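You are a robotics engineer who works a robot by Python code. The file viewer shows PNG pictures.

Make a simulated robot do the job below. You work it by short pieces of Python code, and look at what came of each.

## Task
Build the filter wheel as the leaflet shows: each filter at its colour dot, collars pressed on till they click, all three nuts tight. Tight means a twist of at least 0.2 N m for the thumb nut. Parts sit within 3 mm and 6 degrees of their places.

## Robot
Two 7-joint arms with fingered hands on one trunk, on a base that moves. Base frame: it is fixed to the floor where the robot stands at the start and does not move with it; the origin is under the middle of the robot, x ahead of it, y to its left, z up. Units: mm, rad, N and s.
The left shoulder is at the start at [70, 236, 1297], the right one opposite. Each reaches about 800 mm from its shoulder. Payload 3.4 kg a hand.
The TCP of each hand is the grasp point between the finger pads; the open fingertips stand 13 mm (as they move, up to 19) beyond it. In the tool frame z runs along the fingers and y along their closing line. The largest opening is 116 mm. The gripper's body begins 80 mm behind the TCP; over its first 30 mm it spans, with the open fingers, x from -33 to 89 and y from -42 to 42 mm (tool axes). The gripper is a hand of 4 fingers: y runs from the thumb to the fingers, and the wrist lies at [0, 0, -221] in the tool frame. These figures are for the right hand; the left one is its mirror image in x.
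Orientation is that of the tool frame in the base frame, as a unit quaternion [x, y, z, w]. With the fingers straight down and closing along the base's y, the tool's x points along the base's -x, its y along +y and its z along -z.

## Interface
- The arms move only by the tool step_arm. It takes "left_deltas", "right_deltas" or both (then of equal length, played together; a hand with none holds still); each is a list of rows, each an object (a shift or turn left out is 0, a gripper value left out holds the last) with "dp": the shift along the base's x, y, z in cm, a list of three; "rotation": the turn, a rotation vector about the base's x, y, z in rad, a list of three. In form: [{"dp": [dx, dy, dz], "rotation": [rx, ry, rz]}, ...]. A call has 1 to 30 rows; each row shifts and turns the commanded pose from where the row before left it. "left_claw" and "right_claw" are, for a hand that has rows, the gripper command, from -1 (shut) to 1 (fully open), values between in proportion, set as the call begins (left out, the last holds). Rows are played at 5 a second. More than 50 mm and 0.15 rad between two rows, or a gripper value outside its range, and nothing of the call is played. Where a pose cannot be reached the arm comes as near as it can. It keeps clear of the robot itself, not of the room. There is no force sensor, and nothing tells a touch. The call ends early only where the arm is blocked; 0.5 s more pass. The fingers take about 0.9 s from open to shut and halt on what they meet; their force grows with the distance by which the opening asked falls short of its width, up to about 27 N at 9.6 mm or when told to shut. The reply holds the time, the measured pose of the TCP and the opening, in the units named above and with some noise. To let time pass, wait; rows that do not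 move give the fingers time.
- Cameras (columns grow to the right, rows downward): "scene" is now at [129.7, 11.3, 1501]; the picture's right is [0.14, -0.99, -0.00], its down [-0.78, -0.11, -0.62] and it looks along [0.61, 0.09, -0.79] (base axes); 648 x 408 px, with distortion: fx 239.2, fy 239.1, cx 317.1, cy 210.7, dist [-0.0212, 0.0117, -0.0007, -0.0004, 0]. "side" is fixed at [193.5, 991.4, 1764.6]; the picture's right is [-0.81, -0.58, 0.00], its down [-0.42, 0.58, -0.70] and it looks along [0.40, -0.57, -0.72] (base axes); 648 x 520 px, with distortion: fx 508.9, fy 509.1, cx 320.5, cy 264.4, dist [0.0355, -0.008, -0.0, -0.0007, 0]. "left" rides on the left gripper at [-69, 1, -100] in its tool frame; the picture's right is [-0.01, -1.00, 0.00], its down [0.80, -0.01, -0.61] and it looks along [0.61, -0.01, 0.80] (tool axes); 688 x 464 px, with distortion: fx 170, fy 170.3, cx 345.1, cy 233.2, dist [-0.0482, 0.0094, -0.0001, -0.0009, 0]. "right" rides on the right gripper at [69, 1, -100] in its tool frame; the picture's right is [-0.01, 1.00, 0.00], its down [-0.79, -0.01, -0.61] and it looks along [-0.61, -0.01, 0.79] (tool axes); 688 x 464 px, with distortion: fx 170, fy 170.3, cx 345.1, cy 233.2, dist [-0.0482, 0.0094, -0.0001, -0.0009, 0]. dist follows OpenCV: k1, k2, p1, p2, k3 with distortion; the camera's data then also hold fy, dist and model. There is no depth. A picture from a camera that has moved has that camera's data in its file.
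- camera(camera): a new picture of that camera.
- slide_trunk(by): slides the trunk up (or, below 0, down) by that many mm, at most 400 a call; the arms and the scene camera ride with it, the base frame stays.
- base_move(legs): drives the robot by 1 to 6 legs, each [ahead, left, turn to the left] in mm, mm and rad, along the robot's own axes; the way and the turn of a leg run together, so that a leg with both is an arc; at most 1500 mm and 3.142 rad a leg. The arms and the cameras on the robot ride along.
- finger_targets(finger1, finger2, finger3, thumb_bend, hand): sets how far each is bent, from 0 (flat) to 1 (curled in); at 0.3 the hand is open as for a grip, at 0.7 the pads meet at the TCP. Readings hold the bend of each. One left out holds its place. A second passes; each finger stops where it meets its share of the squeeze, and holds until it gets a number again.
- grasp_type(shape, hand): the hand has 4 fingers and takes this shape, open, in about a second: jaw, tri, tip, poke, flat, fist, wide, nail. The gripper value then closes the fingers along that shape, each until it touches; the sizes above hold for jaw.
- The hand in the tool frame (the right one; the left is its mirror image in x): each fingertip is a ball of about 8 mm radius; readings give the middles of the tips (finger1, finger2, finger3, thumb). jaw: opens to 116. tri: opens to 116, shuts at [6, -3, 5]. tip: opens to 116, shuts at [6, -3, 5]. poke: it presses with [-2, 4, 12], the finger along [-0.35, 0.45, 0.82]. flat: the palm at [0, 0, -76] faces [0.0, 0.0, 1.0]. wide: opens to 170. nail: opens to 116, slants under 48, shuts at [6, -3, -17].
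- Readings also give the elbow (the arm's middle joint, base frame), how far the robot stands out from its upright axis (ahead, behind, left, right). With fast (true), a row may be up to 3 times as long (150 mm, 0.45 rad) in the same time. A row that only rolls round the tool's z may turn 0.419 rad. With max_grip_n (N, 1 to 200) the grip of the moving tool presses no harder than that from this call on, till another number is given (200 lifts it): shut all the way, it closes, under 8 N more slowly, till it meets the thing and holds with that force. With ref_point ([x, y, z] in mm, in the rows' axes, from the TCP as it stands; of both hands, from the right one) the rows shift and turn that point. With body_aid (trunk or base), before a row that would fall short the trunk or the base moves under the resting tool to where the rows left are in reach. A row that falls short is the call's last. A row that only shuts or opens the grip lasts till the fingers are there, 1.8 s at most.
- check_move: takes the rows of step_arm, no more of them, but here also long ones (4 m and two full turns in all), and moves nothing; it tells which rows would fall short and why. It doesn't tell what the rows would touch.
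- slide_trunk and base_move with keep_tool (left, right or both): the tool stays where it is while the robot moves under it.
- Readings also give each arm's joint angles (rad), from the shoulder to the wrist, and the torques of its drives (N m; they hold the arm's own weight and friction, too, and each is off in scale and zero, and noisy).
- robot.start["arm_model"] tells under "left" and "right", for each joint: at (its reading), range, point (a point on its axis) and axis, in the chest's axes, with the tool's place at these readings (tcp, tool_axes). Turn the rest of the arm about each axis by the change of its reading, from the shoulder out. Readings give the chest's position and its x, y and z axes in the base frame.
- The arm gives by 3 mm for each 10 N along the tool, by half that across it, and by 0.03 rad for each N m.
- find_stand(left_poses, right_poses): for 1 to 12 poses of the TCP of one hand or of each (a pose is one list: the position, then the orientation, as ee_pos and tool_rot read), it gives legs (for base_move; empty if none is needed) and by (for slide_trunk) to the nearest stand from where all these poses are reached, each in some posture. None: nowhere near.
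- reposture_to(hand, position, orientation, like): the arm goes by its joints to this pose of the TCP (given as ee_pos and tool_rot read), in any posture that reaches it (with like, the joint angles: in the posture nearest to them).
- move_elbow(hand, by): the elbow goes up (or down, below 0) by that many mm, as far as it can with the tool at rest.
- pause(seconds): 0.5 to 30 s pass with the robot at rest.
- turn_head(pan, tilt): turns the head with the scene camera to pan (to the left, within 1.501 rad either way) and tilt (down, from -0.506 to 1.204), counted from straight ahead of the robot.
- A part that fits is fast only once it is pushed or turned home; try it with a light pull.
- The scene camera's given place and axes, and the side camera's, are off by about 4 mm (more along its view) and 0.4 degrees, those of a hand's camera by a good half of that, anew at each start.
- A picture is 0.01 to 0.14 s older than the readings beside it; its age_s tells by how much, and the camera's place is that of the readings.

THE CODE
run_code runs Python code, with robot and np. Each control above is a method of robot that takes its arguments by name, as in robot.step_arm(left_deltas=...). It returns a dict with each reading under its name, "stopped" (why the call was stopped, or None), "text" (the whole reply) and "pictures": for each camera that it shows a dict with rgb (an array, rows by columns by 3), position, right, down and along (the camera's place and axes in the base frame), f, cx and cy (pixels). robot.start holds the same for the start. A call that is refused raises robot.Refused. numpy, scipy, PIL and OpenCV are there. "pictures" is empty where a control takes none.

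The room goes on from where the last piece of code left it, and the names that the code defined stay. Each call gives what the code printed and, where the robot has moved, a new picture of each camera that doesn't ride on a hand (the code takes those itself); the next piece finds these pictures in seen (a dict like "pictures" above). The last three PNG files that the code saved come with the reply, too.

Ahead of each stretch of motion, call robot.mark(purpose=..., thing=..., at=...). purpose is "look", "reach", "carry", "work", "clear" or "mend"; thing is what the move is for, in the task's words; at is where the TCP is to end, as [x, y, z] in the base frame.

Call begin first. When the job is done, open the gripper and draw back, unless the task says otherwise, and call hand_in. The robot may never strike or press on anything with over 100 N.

Request:
begin()

```text
The code runs in /workdir/runs/start0.
clock: 0.0
left_ee_pos: [487.0, 197.9, 1219.7]
left_tool_rot: [0.0, 1.0, 0.0, -0.001]
left_opening: 115.7
left_shape: jaw
left_bend: [0.3, 0.3, 0.3, 0.3]
left_fingertips: [[-19.0, 65.6, 4.6], [19.7, 66.4, 5.5], [18.7, -67.1, 4.2], [-18.5, -66.1, 4.9]]
left_joint angles: [1.6, 0.719, -1.157, 1.611, -1.529, 2.0, -0.665]
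left_joint torques: [13.21, -0.26, 5.23, 0.05, -0.01, -0.04, 0.01]
left_elbow: [292.2, 396.5, 1314.8]
right_ee_pos: [391.9, -121.5, 1120.4]
right_tool_rot: [0.0, 1.0, 0.0, -0.001]
right_opening: 115.8
right_shape: jaw
right_bend: [0.3, 0.3, 0.3, 0.3]
right_fingertips: [[18.6, 66.6, 5.0], [-18.4, 65.7, 5.7], [-18.4, -66.2, 5.3], [18.7, -65.9, 5.0]]
right_joint angles: [1.15, 0.644, -0.979, 2.082, 1.419, -2.012, -0.265]
right_joint torques: [9.49, 0.42, 5.42, 0.47, 0.09, 0.06, -0.15]
right_elbow: [289.7, -379.9, 1220.0]
trunk travel left (down, up): [-804.0, 136.0]
robot x, y, heading: [-1.5, 0.9, 0.002]
stands out: [584.0, 263.0, 471.0, 453.0]
chest position: [3.5, 0.2, 1297.6]
chest axes: [[1.0, 0.0, -0.003], [0.0, 1.0, -0.0002], [0.003, 0.0002, 1.0]]
head pan, tilt: [0.145, 0.906]
at 0 s; pictures: scene, side
```

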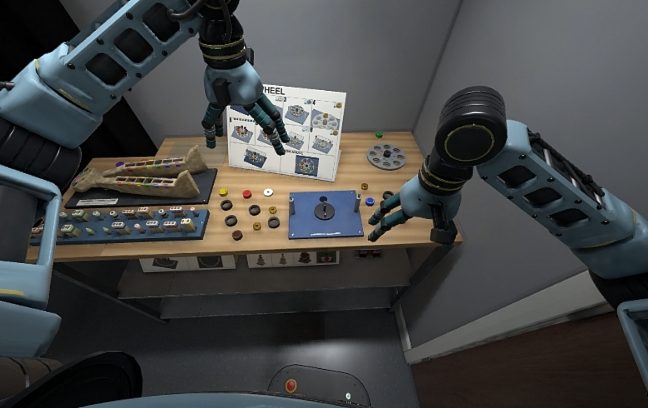

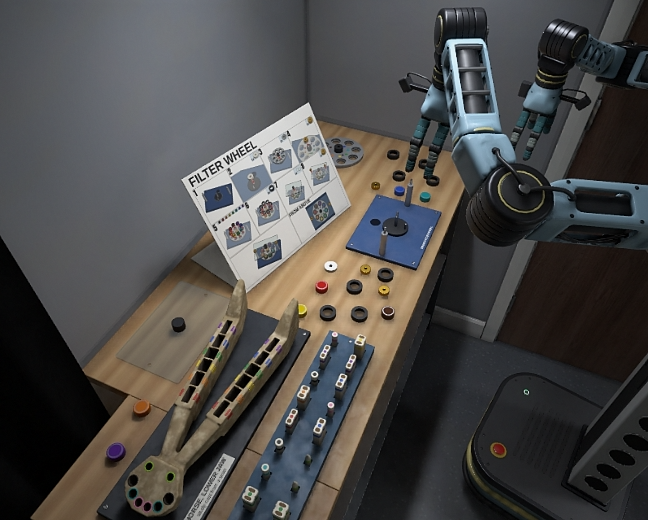

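```python
import numpy as np, cv2, os
from PIL import Image
print(robot.start.keys())
print(robot.start['pictures'].keys())
P={}
for c in ['scene','side','left','right']:
    r=robot.camera(camera=c)
    P[c]=r['pictures'][c]
    print({k:v for k,v in P[c].items() if k!='rgb'})
def save(rgb,name,box=None,s=3):
    im=Image.fromarray(np.asarray(rgb).astype(np.uint8))
    if box: im=im.crop(box)
    im=im.resize((int(im.width*s),int(im.height*s)),Image.BICUBIC)
    im.save(name)
save(P['left']['rgb'],'l.png',s=2)
save(P['right']['rgb'],'r.png',s=2)
save(P['side']['rgb'],'s.png',(170,90,470,340),s=5)
print(robot.start['arm_model'])
```

```text
dict_keys(['stopped', 'text', 'clock', 'left_ee_pos', 'left_tool_rot', 'left_opening', 'left_shape', 'left_bend', 'left_fingertips', 'left_joint angles', 'left_joint torques', 'left_elbow', 'right_ee_pos', 'right_tool_rot', 'right_opening', 'right_shape', 'right_bend', 'right_fingertips', 'right_joint angles', 'right_joint torques', 'right_elbow', 'trunk travel left (down, up)', 'robot x, y, heading', 'stands out', 'chest position', 'chest axes', 'head pan, tilt', 'pictures', 'arm_model'])
dict_keys(['scene', 'right', 'left', 'side'])
{'position': array([ 129.7,   11.3, 1501. ]), 'right': array([ 1.446e-01, -9.895e-01, -2.000e-04]), 'down': array([-0.7801, -0.1138, -0.6152]), 'along': array([ 0.6087,  0.0891, -0.7883]), 'f': 239.2, 'cx': 317.1, 'cy': 210.7, 'fy': 239.1, 'dist': array([-0.0212,  0.0117, -0.0007, -0.0004,  0.    ]), 'model': 'radial', 'age_s': 0.021}
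{'position': array([ 193.5,  991.4, 1764.6]), 'right': array([-0.8136, -0.5814,  0.    ]), 'down': array([-0.4172,  0.5839, -0.6964]), 'along': array([ 0.4049, -0.5666, -0.7177]), 'f': 508.9, 'cx': 320.5, 'cy': 264.4, 'fy': 509.1, 'dist': array([ 0.0355, -0.008 , -0.    , -0.0007,  0.    ]), 'model': 'radial', 'age_s': 0.022}
{'position': array([ 557.8,  199.3, 1320.1]), 'right': array([ 6.2e-03, -1.0e+00,  8.0e-04]), 'down': array([-0.7936, -0.0044,  0.6084]), 'along': array([-0.6084, -0.0044, -0.7935]), 'f': 170.0, 'cx': 345.1, 'cy': 233.2, 'fy': 170.3, 'dist': array([-0.0482,  0.0094, -0.0001, -0.0009,  0.    ]), 'model': 'radial', 'age_s': 0.043}
{'position': array([ 323. , -122. , 1220.2]), 'right': array([9.9e-03, 1.0e+00, 8.0e-04]), 'down': array([ 0.7966, -0.0084,  0.6045]), 'along': array([ 0.6045, -0.0054, -0.7966]), 'f': 170.0, 'cx': 345.1, 'cy': 233.2, 'fy': 170.3, 'dist': array([-0.0482,  0.0094, -0.0001, -0.0009,  0.    ]), 'model': 'radial', 'age_s': 0.039}
{'left': {'at': [1.59994, 0.71838, -1.1575, 1.61129, -1.52943, 2.00067, -0.66427], 'range': [[-1.15192, 2.96706], [-0.40143, 2.56563], [-2.56563, 2.56563], [0.03491, 2.51327], [-2.86234, 2.86234], [-2.00713, 2.00713], [-3.00197, 3.00197]], 'point': [[66.2, 168.9, 0.3], [66.2, 235.8, 0.3], [127.9, 289.8, 2.3], [288.9, 396.1, 19.0], [365.4, 344.6, 60.9], [480.6, 196.9, 147.5], [480.9, 196.9, 92.5]], 'axis': [[0.0, -1.0, -0.0002], [-0.032, -0.0002, 0.9995], [-0.7525, -0.6582, -0.0242], [0.2936, -0.3022, -0.9069], [-0.5586, 0.7156, -0.4193], [0.7872, 0.6167, 0.0038], [-0.0047, -0.0002, 1.0]], 'slides': [False, False, False, False, False, False, False], 'tcp': [481.7, 197.0, -74.0], 'tool_axes': [[-1.0, -0.0003, -0.0047], [-0.0003, 1.0, 0.0002], [0.0047, 0.0002, -1.0]]}, 'right': {'at': [1.1507, 0.6435, -0.97861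, 2.08253, 1.41948, -2.01167, -0.26599], 'range': [[-1.15192, 2.96706], [-0.40143, 2.56563], [-2.56563, 2.56563], [0.03491, 2.51327], [-2.86234, 2.86234], [-2.00713, 2.00713], [-3.00197, 3.00197]], 'point': [[66.2, -169.5, 0.3], [66.2, -236.4, 0.2], [126.2, -285.6, -26.4], [285.7, -381.4, -79.6], [336.5, -302.4, -41.8], [385.2, -122.3, 46.5], [385.5, -122.3, -8.5]], 'axis': [[0.0, -1.0, -0.0002], [-0.4052, 0.0002, -0.9142], [0.7314, -0.6, -0.3243], [0.03, -0.4467, 0.8942], [0.236, 0.8725, 0.4279], [0.9647, -0.2632, 0.0047], [0.0048, 0.0, -1.0]], 'slides': [False, False, False, False, False, False, False], 'tcp': [386.3, -122.3, -174.9], 'tool_axes': [[-1.0, 0.0003, -0.0048], [0.0003, 1.0, 0.0], [0.0048, 0.0, -1.0]]}}
at 0 s; pictures: l.png, r.png, s.png
```

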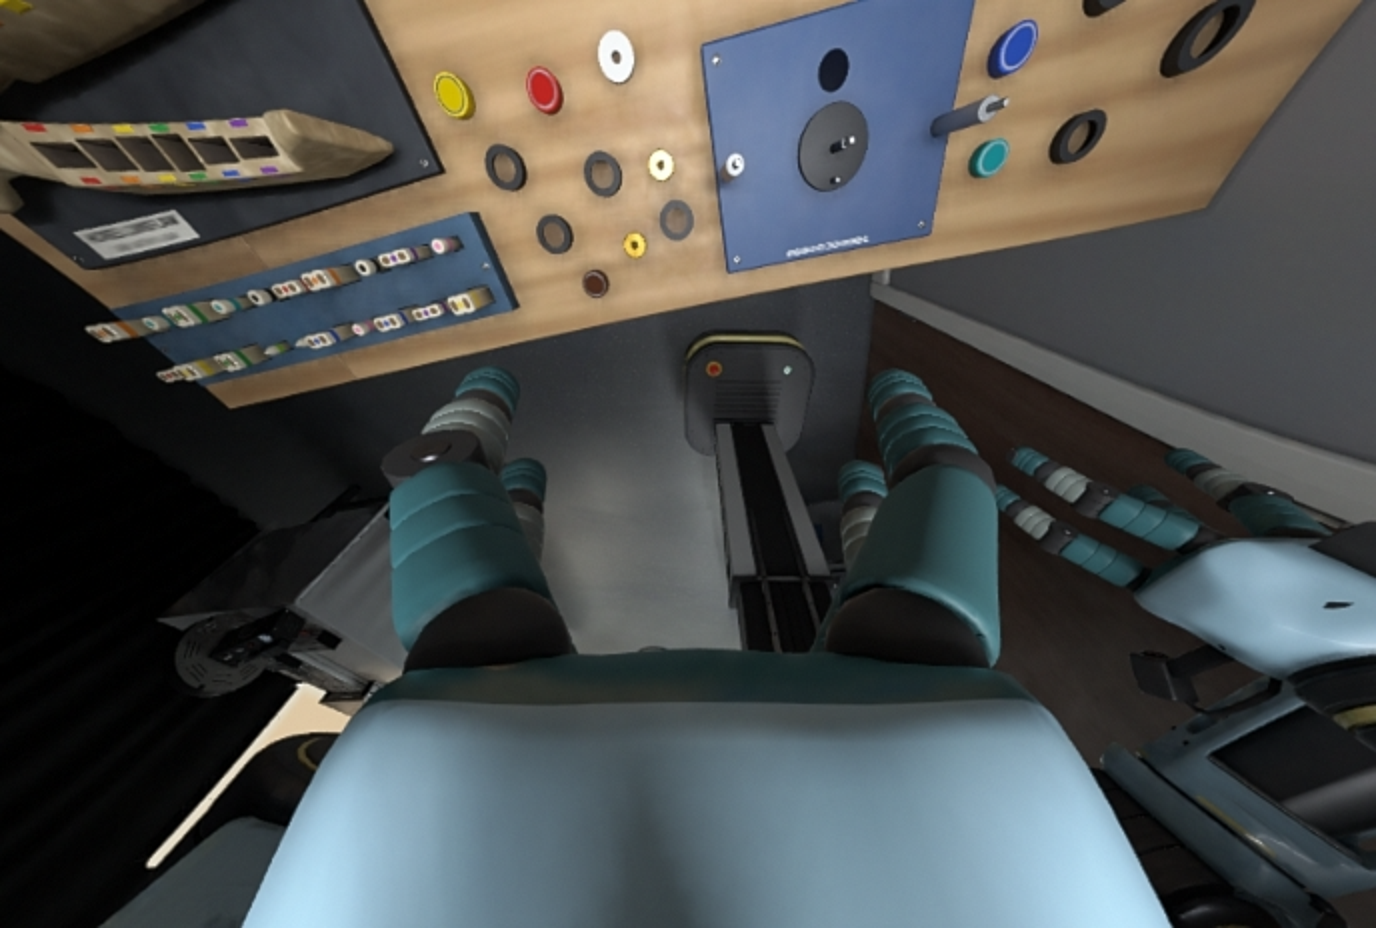

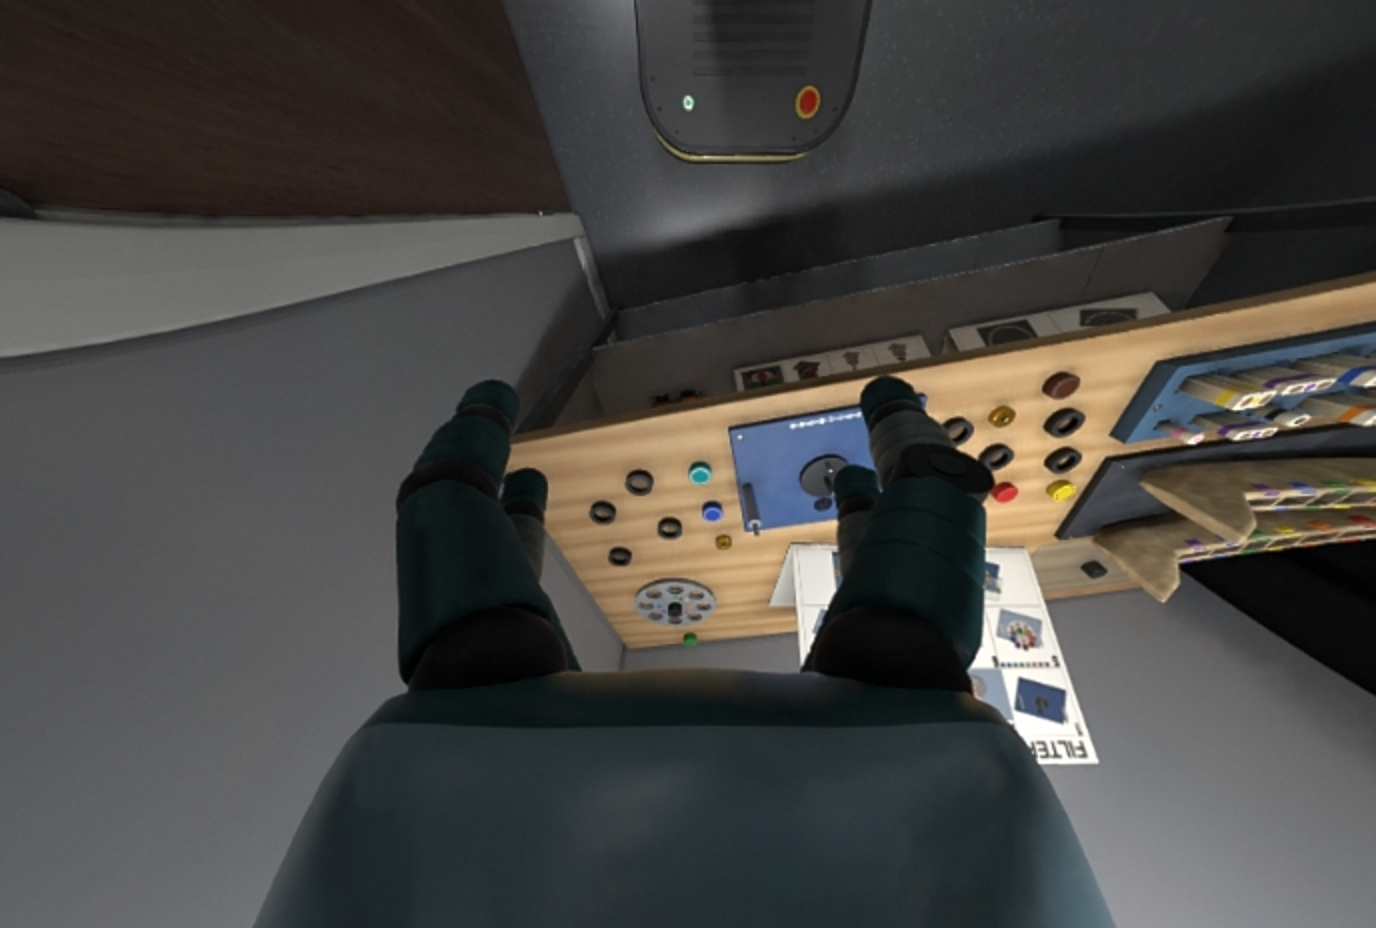

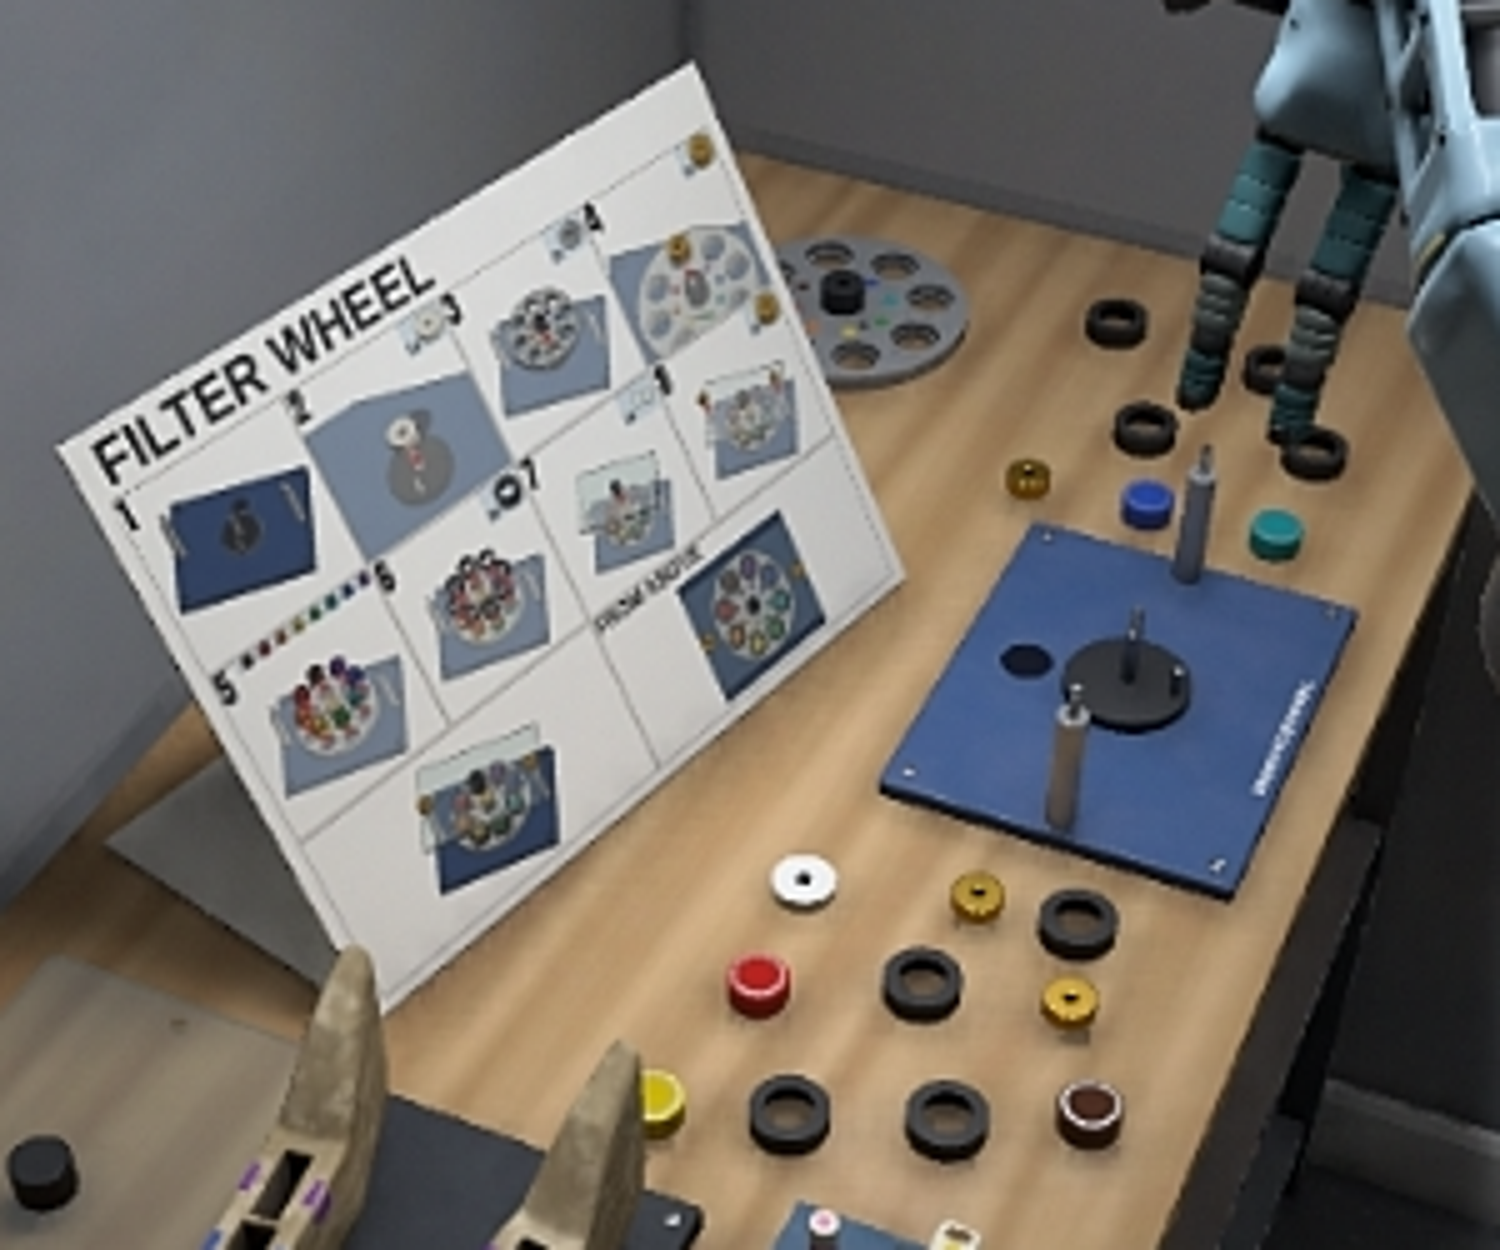

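```python
def grab(c,n=8):
    acc=None
    for i in range(n):
        p=robot.camera(camera=c)['pictures'][c]
        a=np.asarray(p['rgb']).astype(np.float32)
        acc=a if acc is None else acc+a
    p=dict(p); p['rgb']=acc/n
    return p
import time
t=time.time()
A={c:grab(c,10) for c in ['scene','side','left','right']}
print(time.time()-t)
def save(rgb,name,box=None,s=3):
    a=np.asarray(rgb).astype(np.float32)
    if box: a=a[box[1]:box[3],box[0]:box[2]]
    a=cv2.resize(a,None,fx=s,fy=s,interpolation=cv2.INTER_LANCZOS4)
    Image.fromarray(np.clip(a,0,255).astype(np.uint8)).save(name)
src=np.float32([[181,179],[308.7,102],[351,205.5],[247,293]])
dst=np.float32([[0,0],[1400,0],[1400,1100],[0,1100]])
H=cv2.getPerspectiveTransform(src,dst)
w=cv2.warpPerspective(A['side']['rgb'],H,(1400,1100),flags=cv2.INTER_LANCZOS4)
Image.fromarray(np.clip(w,0,255).astype(np.uint8)).save('leaf.png')
save(A['scene']['rgb'],'sc.png',(200,70,480,260),s=5)
save(A['side']['rgb'],'sd.png',(70,250,400,520),s=4)
print(robot.camera(camera='side')['text'][:200])
```

```text
20.200273275375366
taken
at 0 s; pictures: leaf.png, sc.png, sd.png
```

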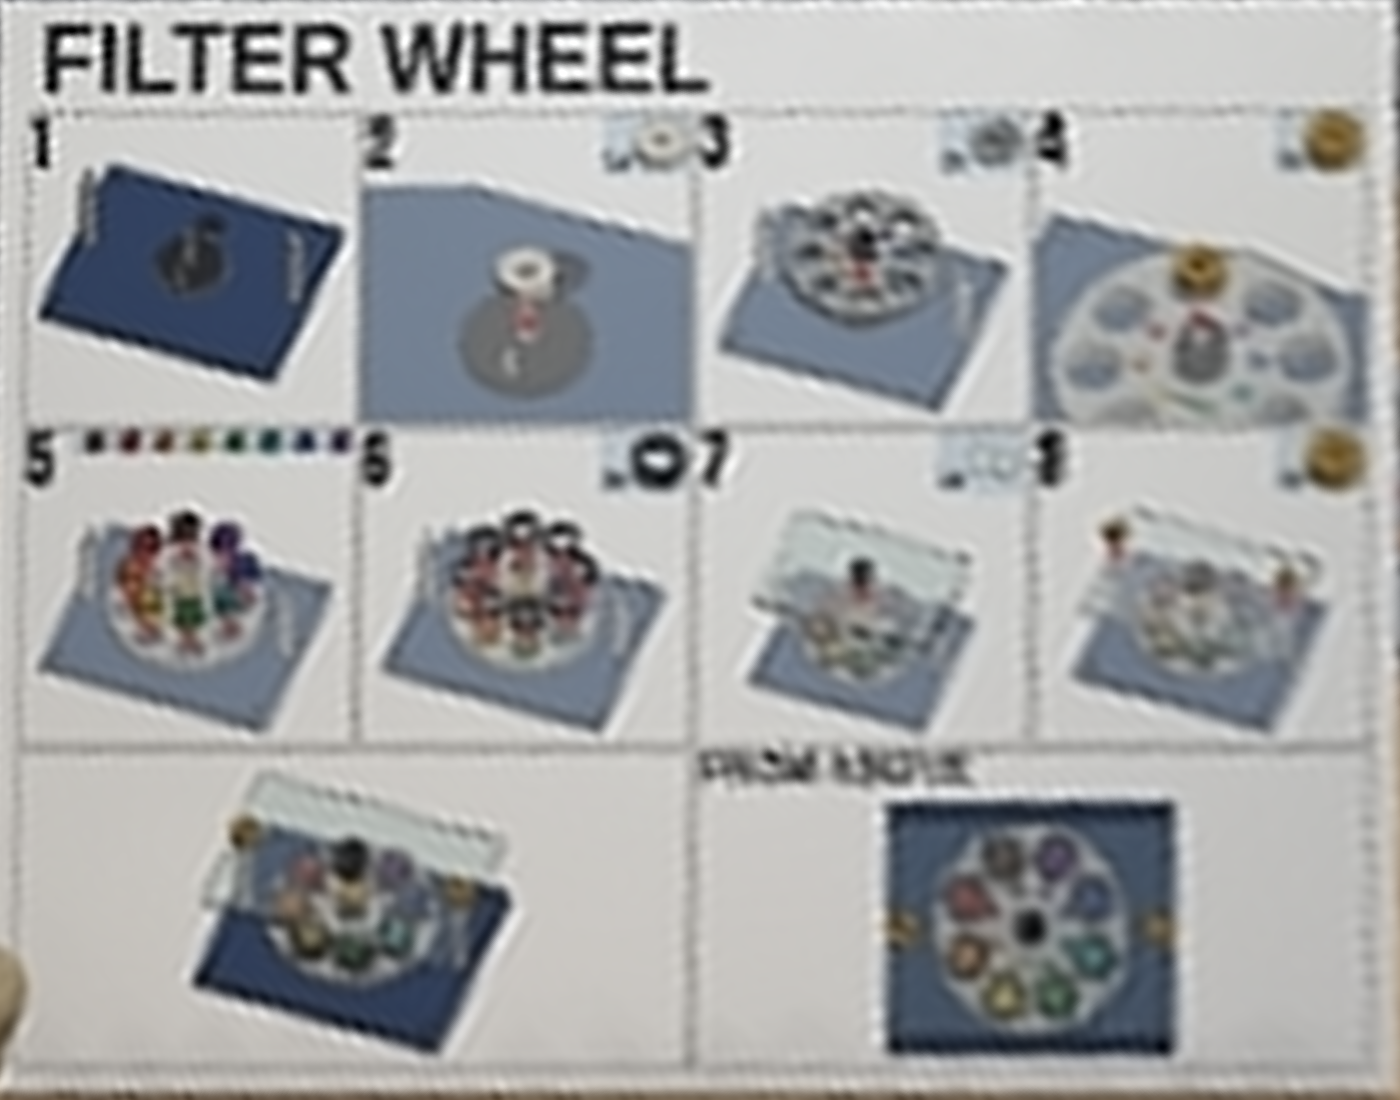

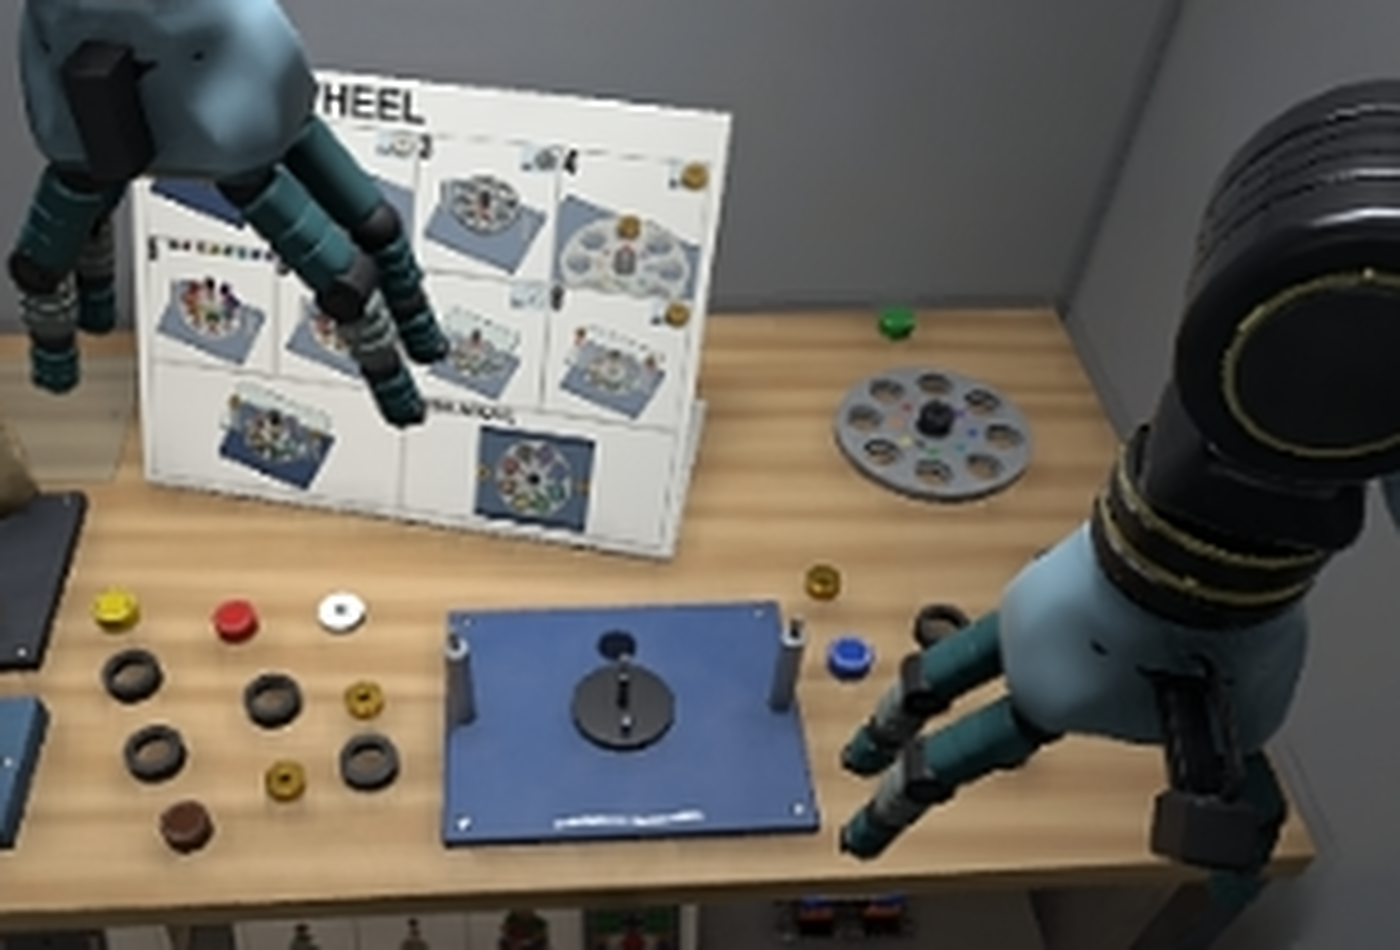

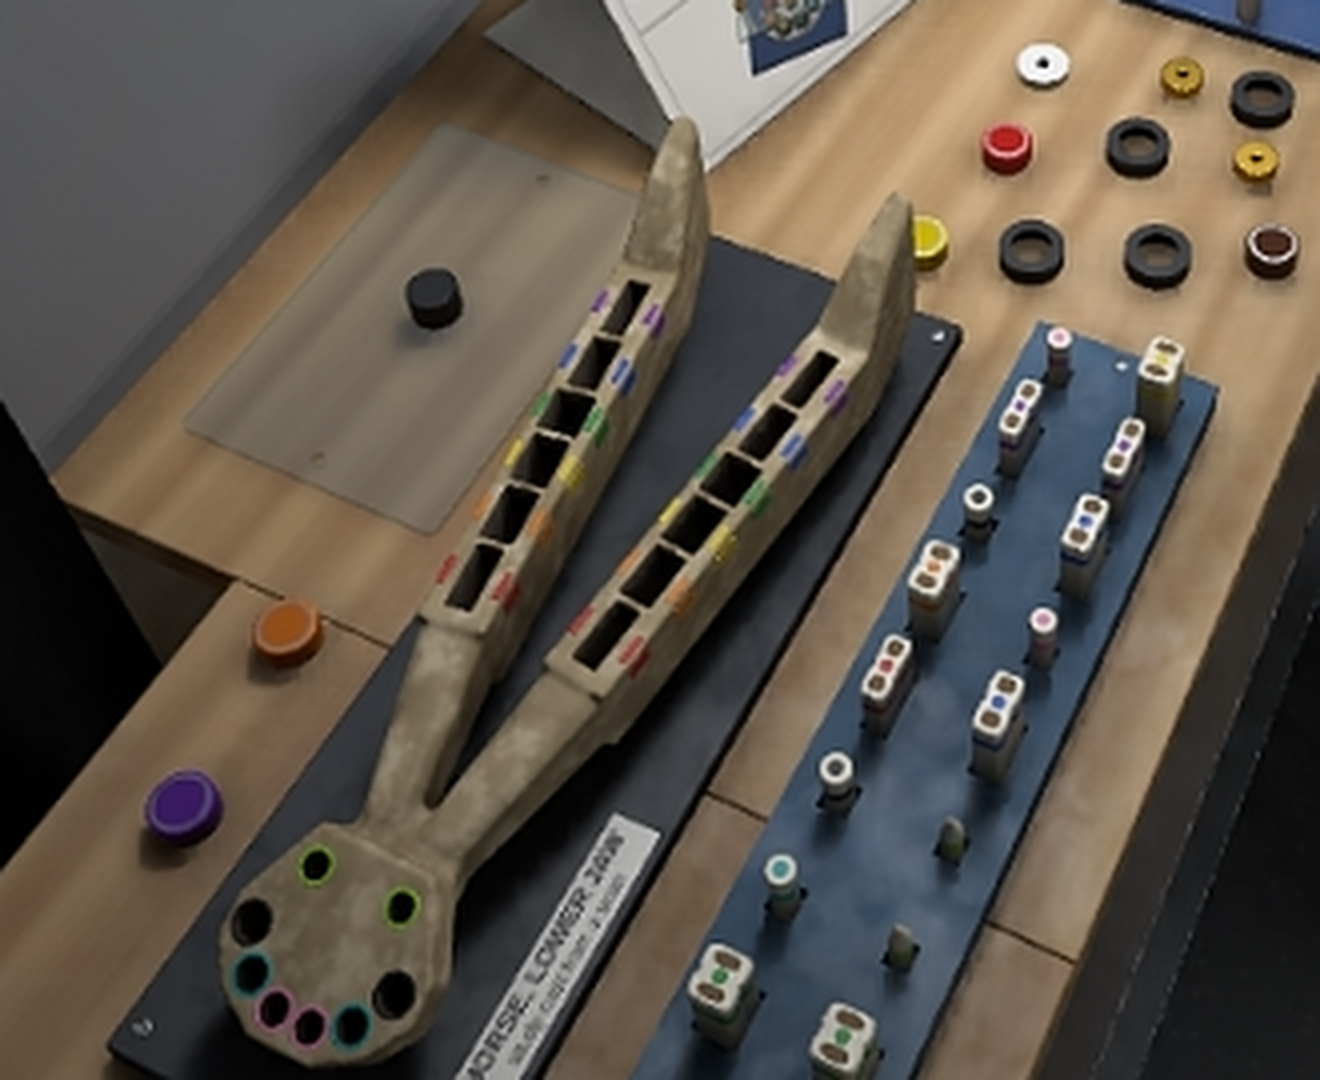

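```python
import datetime
from scipy.spatial.transform import Rotation as Rot
from scipy.optimize import least_squares
def Kof(p): return np.array([[p['f'],0,p['cx']],[0,p['fy'],p['cy']],[0,0,1.]])
def Rof(p):
    R=np.stack([p['right'],p['down'],p['along']],1).astype(float)
    u,s,vt=np.linalg.svd(R); return u@vt
def ray(p,uv):
    n=cv2.undistortPointsIter(np.array(uv,float).reshape(-1,1,2),Kof(p),np.array(p['dist'],float),None,None,(3,100,1e-9)).reshape(-1,2)
    d=np.c_[n,np.ones(len(n))]@Rof(p).T
    d/=np.linalg.norm(d,axis=1)[:,None]
    return d if np.ndim(uv)>1 else d[0]
def proj(p,X):
    X=np.array(X,float); one=X.ndim==1
    c=(X.reshape(-1,3)-p['position'])@Rof(p)
    x=c[:,0]/c[:,2]; y=c[:,1]/c[:,2]; k1,k2,p1,p2,k3=p['dist']; r2=x*x+y*y
    f=1+k1*r2+k2*r2*r2+k3*r2**3
    xd=x*f+2*p1*x*y+p2*(r2+2*x*x); yd=y*f+p1*(r2+2*y*y)+2*p2*x*y
    uv=np.c_[p['f']*xd+p['cx'],p['fy']*yd+p['cy']]
    return uv[0] if one else uv
def onz(p,uv,z):
    d=ray(p,uv); 
    if d.ndim==1: return p['position']+d*(z-p['position'][2])/d[2]
    return p['position']+d*((z-p['position'][2])/d[:,2])[:,None]
def tri(obs):
    M=np.zeros((3,3));b=np.zeros(3)
    for p,uv in obs:
        d=ray(p,uv);Q=np.eye(3)-np.outer(d,d);M+=Q;b+=Q@p['position']
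    X=np.linalg.solve(M,b)
    return X,[np.round(proj(p,X)-uv,1) for p,uv in obs]
# coordinates in crops -> px
def sd1(x,y): return (170+(x+.5)/5-.5,90+(y+.5)/5-.5)
def sc1(x,y): return (200+(x+.5)/5-.5,70+(y+.5)/5-.5)
def h2(x,y): return ((x+.5)/2-.5,(y+.5)/2-.5)
O={
'washer':dict(side=sd1(803,879),scene=sc1(340,609),left=h2(616,57)),
'red':dict(side=sd1(758,975),scene=sc1(234,615),left=h2(543,88)),
'brown':dict(side=sd1(1089,1105),scene=sc1(185,822),left=h2(594,284)),
'blue':dict(side=sd1(1147,497),scene=sc1(851,652),left=h2(1017,46),right=h2(712,513)),
'teal':dict(side=sd1(1277,527),left=h2(992,158),right=h2(699,474)),
'pl_FL':dict(side=sd1(1217,864),scene=sc1(463,823),left=h2(737,259)),
'pl_BL':dict(side=sd1(908,772),scene=sc1(468,622),left=h2(716,60)),
'pl_BR':dict(side=sd1(1047,538),scene=sc1(759,613)),
'pl_FR':dict(side=sd1(1333,611),scene=sc1(798,808),left=h2(921,224),right=h2(740,437)),
'postL':dict(side=sd1(1076,688),scene=sc1(453,638),left=h2(737,162)),
'postR':dict(side=sd1(1206,448),scene=sc1(797,622),left=h2(1005,102),right=h2(756,533)),
'spindle':dict(side=sd1(1138,610),scene=sc1(623,660),left=h2(852,141)),
'pin':dict(side=sd1(1178,672),scene=sc1(626,727),left=h2(838,180)),
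'hub':dict(side=sd1(843,280),scene=sc1(937,410),right=h2(675,612)),
'nutR':dict(side=sd1(1028,474),scene=sc1(823,578),right=h2(724,543)),
'nutA':dict(side=sd1(978,891),scene=sc1(363,697),left=h2(660,164)),
'nutB':dict(side=sd1(1070,997),scene=sc1(284,779),left=h2(635,245),right=h2(1003,416)),
}
for k,o in O.items():
    X,res=tri([(A[c],np.array(uv)) for c,uv in o.items()])
    print(k,X.round(1),res)
```

```text
washer [676.9 269.5 867.3] [array([ 1.1, -0.3]), array([0.3, 0.7]), array([-2.1, -3.2])]
red [655.4 338.8 873.5] [array([ 0.8, -0.3]), array([0.5, 0.7]), array([-2.6, -2.3])]
brown [488.9 315.6 871.5] [array([1. , 0.2]), array([ 0.4, -0. ]), array([-1. , -0.7])]
blue [687.7 -93.1 864.8] [array([1.2, 1.1]), array([0.2, 1.5]), array([ 0.9, -2.9]), array([0.2, 2.4])]
teal [ 613.5 -113.9  861.7] [array([1.7, 1.7]), array([ 0.4, -1.3]), array([-0.2,  1.8])]
pl_FL [515.4 146.  869.1] [array([0.9, 0.2]), array([ 0.1, -0.2]), array([-0.3, -0.8])]
pl_BL [675.5 177.6 869.5] [array([ 1. , -0.4]), array([-0.3,  0.8]), array([-0.5, -3.6])]
pl_BR [718.6 -26.3 868.3] [array([-0. , -0.1]), array([-0. ,  0.1])]
pl_FR [554.5 -61.2 865.3] [array([1.2, 1.5]), array([0.2, 1. ]), array([ 1. , -0.9]), array([0.6, 2.6])]
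postL [594.4 161.6 953.4] [array([1.2, 0.8]), array([ 0.2, -0.5]), array([-0.3, -1.5])]
postR [636.3 -46.3 948.7] [array([1.3, 1.3]), array([0.3, 0.9]), array([ 0.3, -2.3]), array([0.2, 2.4])]
spindle [614.5  59.8 924.2] [array([1.2, 0.2]), array([-0., -0.]), array([-0.2, -2.2])]
pin [589.5  53.6 889.5] [array([1.4, 0.5]), array([ 0. , -0.3]), array([-0.2, -1.7])]
hub [ 948.3 -158.7  876.2] [array([-0.3,  1.2]), array([0.2, 1.7]), array([-0.1,  2.6])]
nutR [758.1 -72.2 863.4] [array([0.1, 1. ]), array([0.1, 1.4]), array([0. , 2.4])]
nutA [600.2 231.7 872. ] [array([0.9, 0. ]), array([0.2, 0.2]), array([-1. , -1.4])]
nutB [527.6 263.4 866.1] [array([1.6, 1.6]), array([0.8, 1.4]), array([-0.7, -0.4]), array([0.4, 3.4])]
at 0 s; pictures: none, as the robot has not moved
```

```python
def adj(p,dv):
    q=dict(p);R=Rot.from_rotvec(dv[3:]).as_matrix()@Rof(p)
    q['position']=np.array(p['position'])+dv[:3];q['right'],q['down'],q['along']=R[:,0],R[:,1],R[:,2];return q
cams=['scene','side','left','right'];keys=list(O)
X0=np.array([tri([(A[c],np.array(uv)) for c,uv in O[k].items()])[0] for k in keys])
sg={'scene':(4,.007),'side':(4,.007),'left':(2.5,.008),'right':(2.5,.008)}
def f(v):
    r=[];C={c:adj(A[c],v[6*i:6*i+6]) for i,c in enumerate(cams)};X=v[24:].reshape(-1,3)
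    for i,c in enumerate(cams): r+=list(v[6*i:6*i+3]/sg[c][0])+list(v[6*i+3:6*i+6]/sg[c][1])
    for k,x in zip(keys,X):
        for c,uv in O[k].items(): r+=list((proj(C[c],x)-uv)/.4)
    z=[X[keys.index(k)][2] for k in ['pl_FL','pl_BL','pl_BR','pl_FR']]
    r+=list((z-np.mean(z))/.3); r.append((X[keys.index('postL')][2]-X[keys.index('postR')][2])/.5)
    return np.array(r)
s=least_squares(f,np.r_[np.zeros(24),X0.ravel()],x_scale='jac')
print(s.cost);print(s.x[:24].reshape(4,6).round(4))
for k,x in zip(keys,s.x[24:].reshape(-1,3)):print(k,x.round(1))
B={c:adj(A[c],s.x[6*i:6*i+6]) for i,c in enumerate(cams)}
def ortho(p,z,x0,x1,y0,y1,res=1.,grid=50):
    xs=np.arange(x1,x0,-res);ys=np.arange(y1,y0,-res)
    XX,YY=np.meshgrid(xs,ys,indexing='ij')
    X=np.c_[XX.ravel(),YY.ravel(),np.full(XX.size,z)]
    uv=proj(p,X);c=(X-p['position'])@Rof(p)
    uv[(c[:,2]<1)|(np.hypot(c[:,0],c[:,1])>3.2*c[:,2])]=-10
    m=uv.reshape(len(xs),len(ys),2).astype(np.float32)
    im=cv2.remap(np.asarray(p['rgb']).astype(np.float32),m[...,0],m[...,1],cv2.INTER_CUBIC)
    im=np.ascontiguousarray(np.clip(im,0,255).astype(np.uint8))
    if grid:
        for x in np.arange(np.ceil(x0/grid)*grid,x1,grid):
            r=int(round((x1-x)/res));cv2.line(im,(0,r),(12,r),(0,255,255),1);cv2.putText(im,str(int(x)),(14,r+4),0,.4,(0,255,255),1)
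            for y in np.arange(np.ceil(y0/grid)*grid,y1,grid):
                cv2.circle(im,(int(round((y1-y)/res)),r),1,(0,255,255),-1)
        for y in np.arange(np.ceil(y0/grid)*grid,y1,grid):
            r=int(round((y1-y)/res));cv2.line(im,(r,0),(r,12),(0,255,255),1);cv2.putText(im,str(int(y)),(r-12,24),0,.4,(0,255,255),1)
    return im
Image.fromarray(ortho(B['side'],862,300,1200,-450,1000,1.)).save('o1.png')
Image.fromarray(ortho(B['scene'],862,300,1200,-450,1000,1.)).save('o2.png')
Image.fromarray(ortho(B['left'],870,430,750,-150,450,.4)).save('o3.png')
```

```text
16.80757076453948
[[ 4.0296e+00 -1.9990e-01  2.1600e-02 -1.7000e-03  1.2400e-02 -2.3000e-03]
 [-3.2414e+00  1.3919e+00 -9.6490e-01  2.2000e-03 -6.0000e-04 -4.3000e-03]
 [-7.1210e-01 -4.6790e-01  5.2890e-01  2.4000e-03 -1.9000e-03  1.2000e-03]
 [ 4.0420e-01  2.2000e-03 -1.6050e-01  4.4000e-03 -7.2000e-03 -5.6000e-03]]
washer [675.5 268.5 859.8]
red [654.1 338.2 866.5]
brown [486.5 315.7 865.3]
blue [685.8 -94.1 862.4]
teal [ 612.1 -113.4  861.2]
pl_FL [513.  144.6 862. ]
pl_BL [673.7 176.5 862. ]
pl_BR [713.6 -28.9 862. ]
pl_FR [553.  -61.9 862. ]
postL [593.  160.2 947.1]
postR [634.4 -47.5 947.1]
spindle [613.   56.8 916.6]
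pin [587.8  50.8 881.8]
hub [ 940.5 -159.4  876.6]
nutR [753. -73. 863.]
nutA [598.7 230.8 864.8]
nutB [526.7 263.4 863.8]
at 0 s; pictures: o1.png, o2.png, o3.png
```

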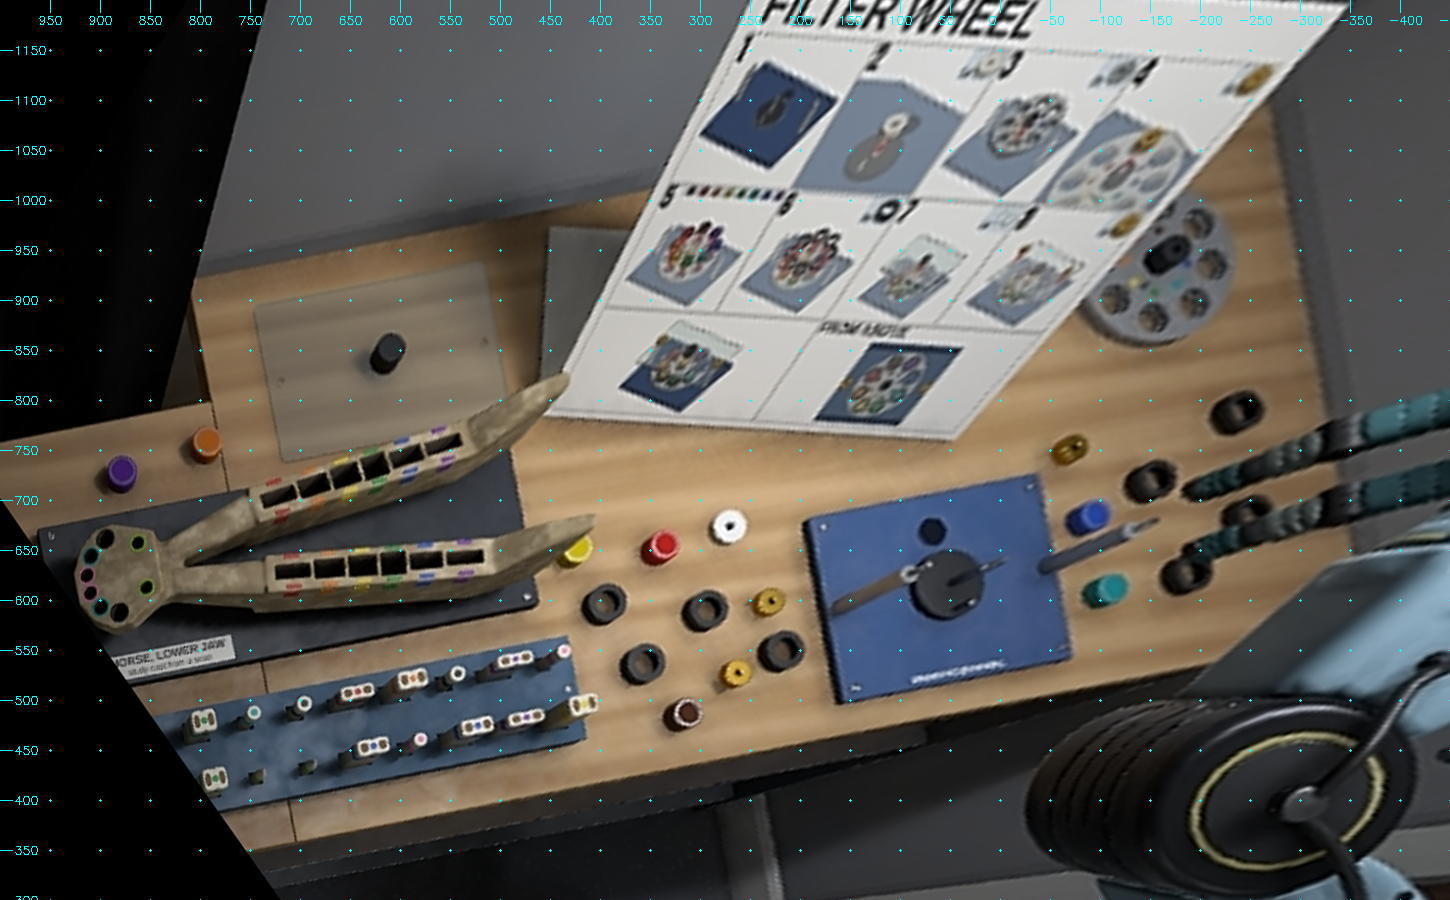

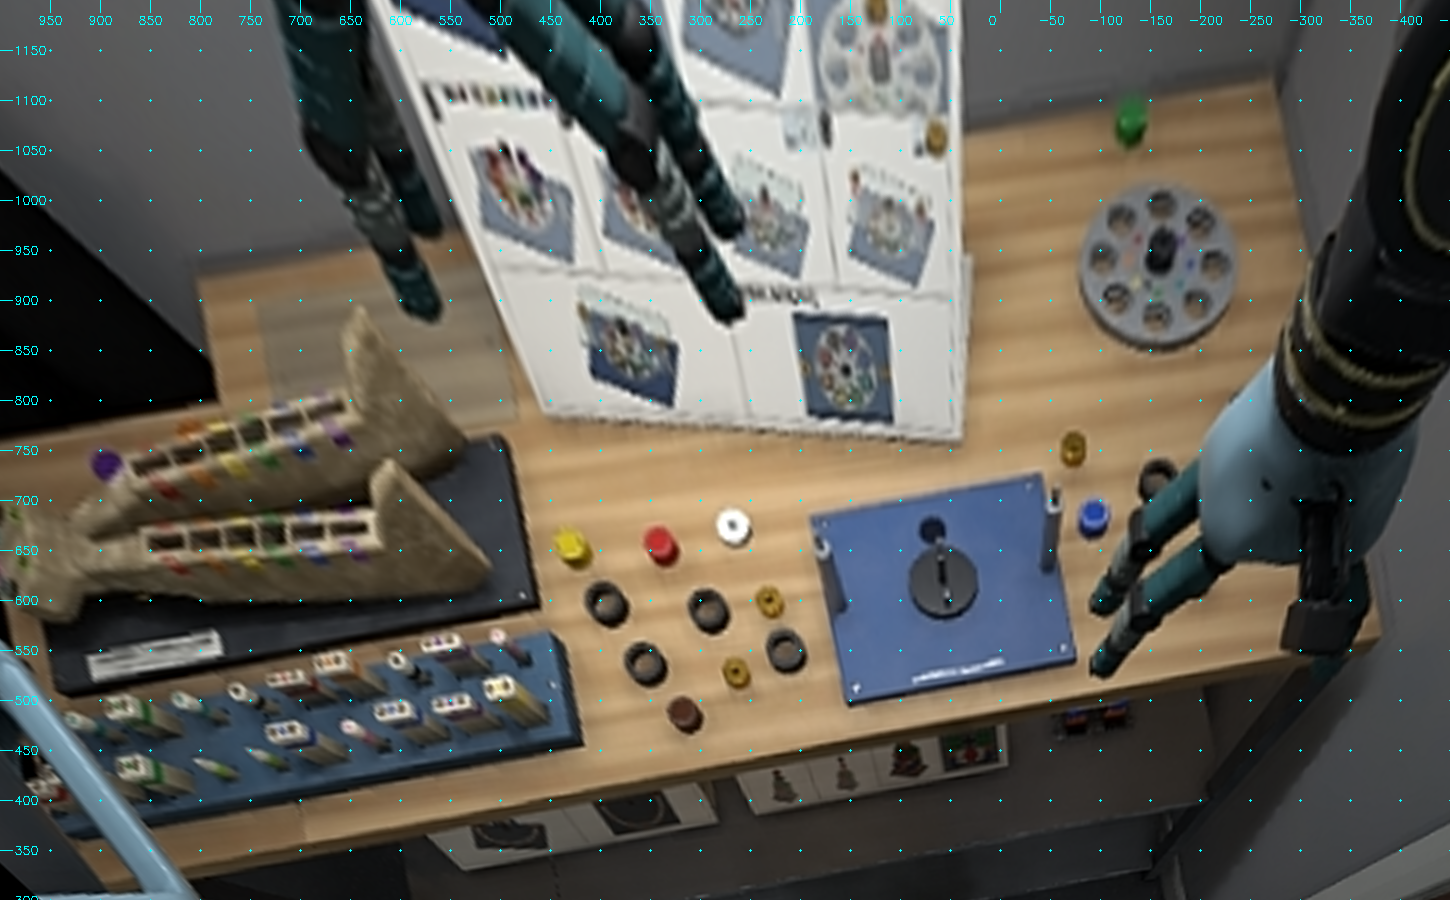

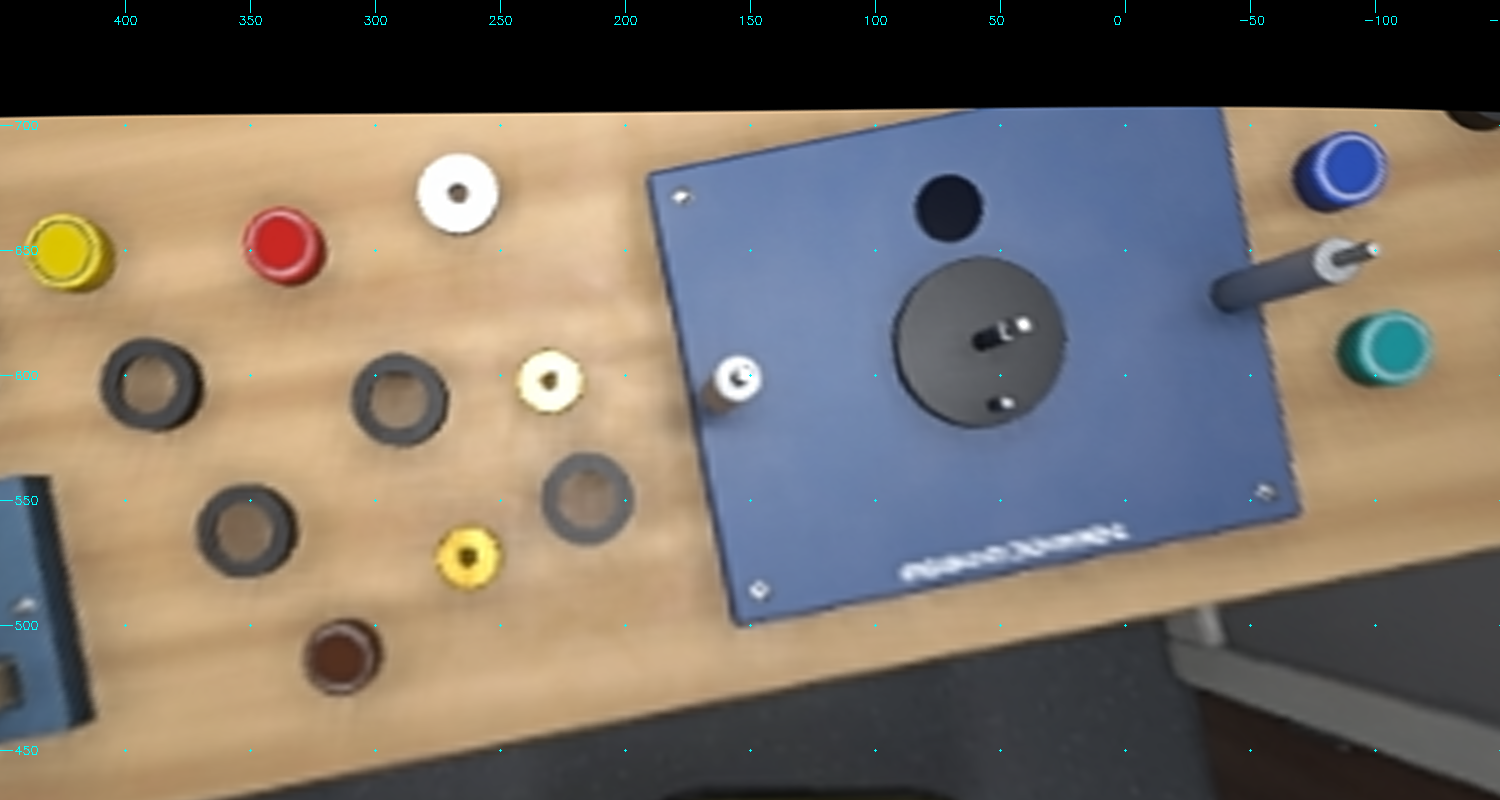

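```python
def gam(a,g=.55): return 255*(np.asarray(a)/255.)**g
save(gam(A['scene']['rgb']),'a.png',s=2.4)
save(gam(A['right']['rgb']),'b.png',(200,0,688,340),s=3)
save(gam(A['side']['rgb']),'c.png',(300,0,648,520),s=2.6)
TH=0.192
U=np.array([np.cos(TH),np.sin(TH),0]);V=np.array([-np.sin(TH),np.cos(TH),0]);Z=np.array([0,0,1.])
def uvz(X): X=np.array(X);return np.array([X@U,X@V,X[2]]).round(1)
X,r=tri([(B['scene'],np.array((291,385))),(B['side'],np.array((498,450))),(B['left'],np.array(h2(714,369))),(B['right'],np.array(h2(807,102)))]);print('estop',X,r)
for uv in [(612,312),(582,216),(360,212)]: print(uvz(onz(B['right'],h2(*uv),0)))
for uv in [(395,306),(405,360)]: print(uvz(onz(B['scene'],uv,0)))
for uv in [sc1(1057,311),sc1(1312,853),sc1(10,910),sc1(720,312)]: print(uvz(onz(B['scene'],uv,853)))
```

```text
estop [140.3312606  123.67645002 244.63784306] [array([ 0.3, -0.8]), array([1.4, 0.3]), array([-0.4, -0.2]), array([-0.2, -0.1])]
[ 513.8 -492.6    0. ]
[ 239.4 -489.     0. ]
[   79.9 -1128.3     0. ]
[ 523.1 -507.4   -0. ]
[ 241.8 -493.     0. ]
[1056.9 -489.7  853. ]
[ 487.  -486.2  853. ]
[487.4 317.8 853. ]
[1069.2 -181.3  853. ]
at 0 s; pictures: a.png, b.png, c.png
```

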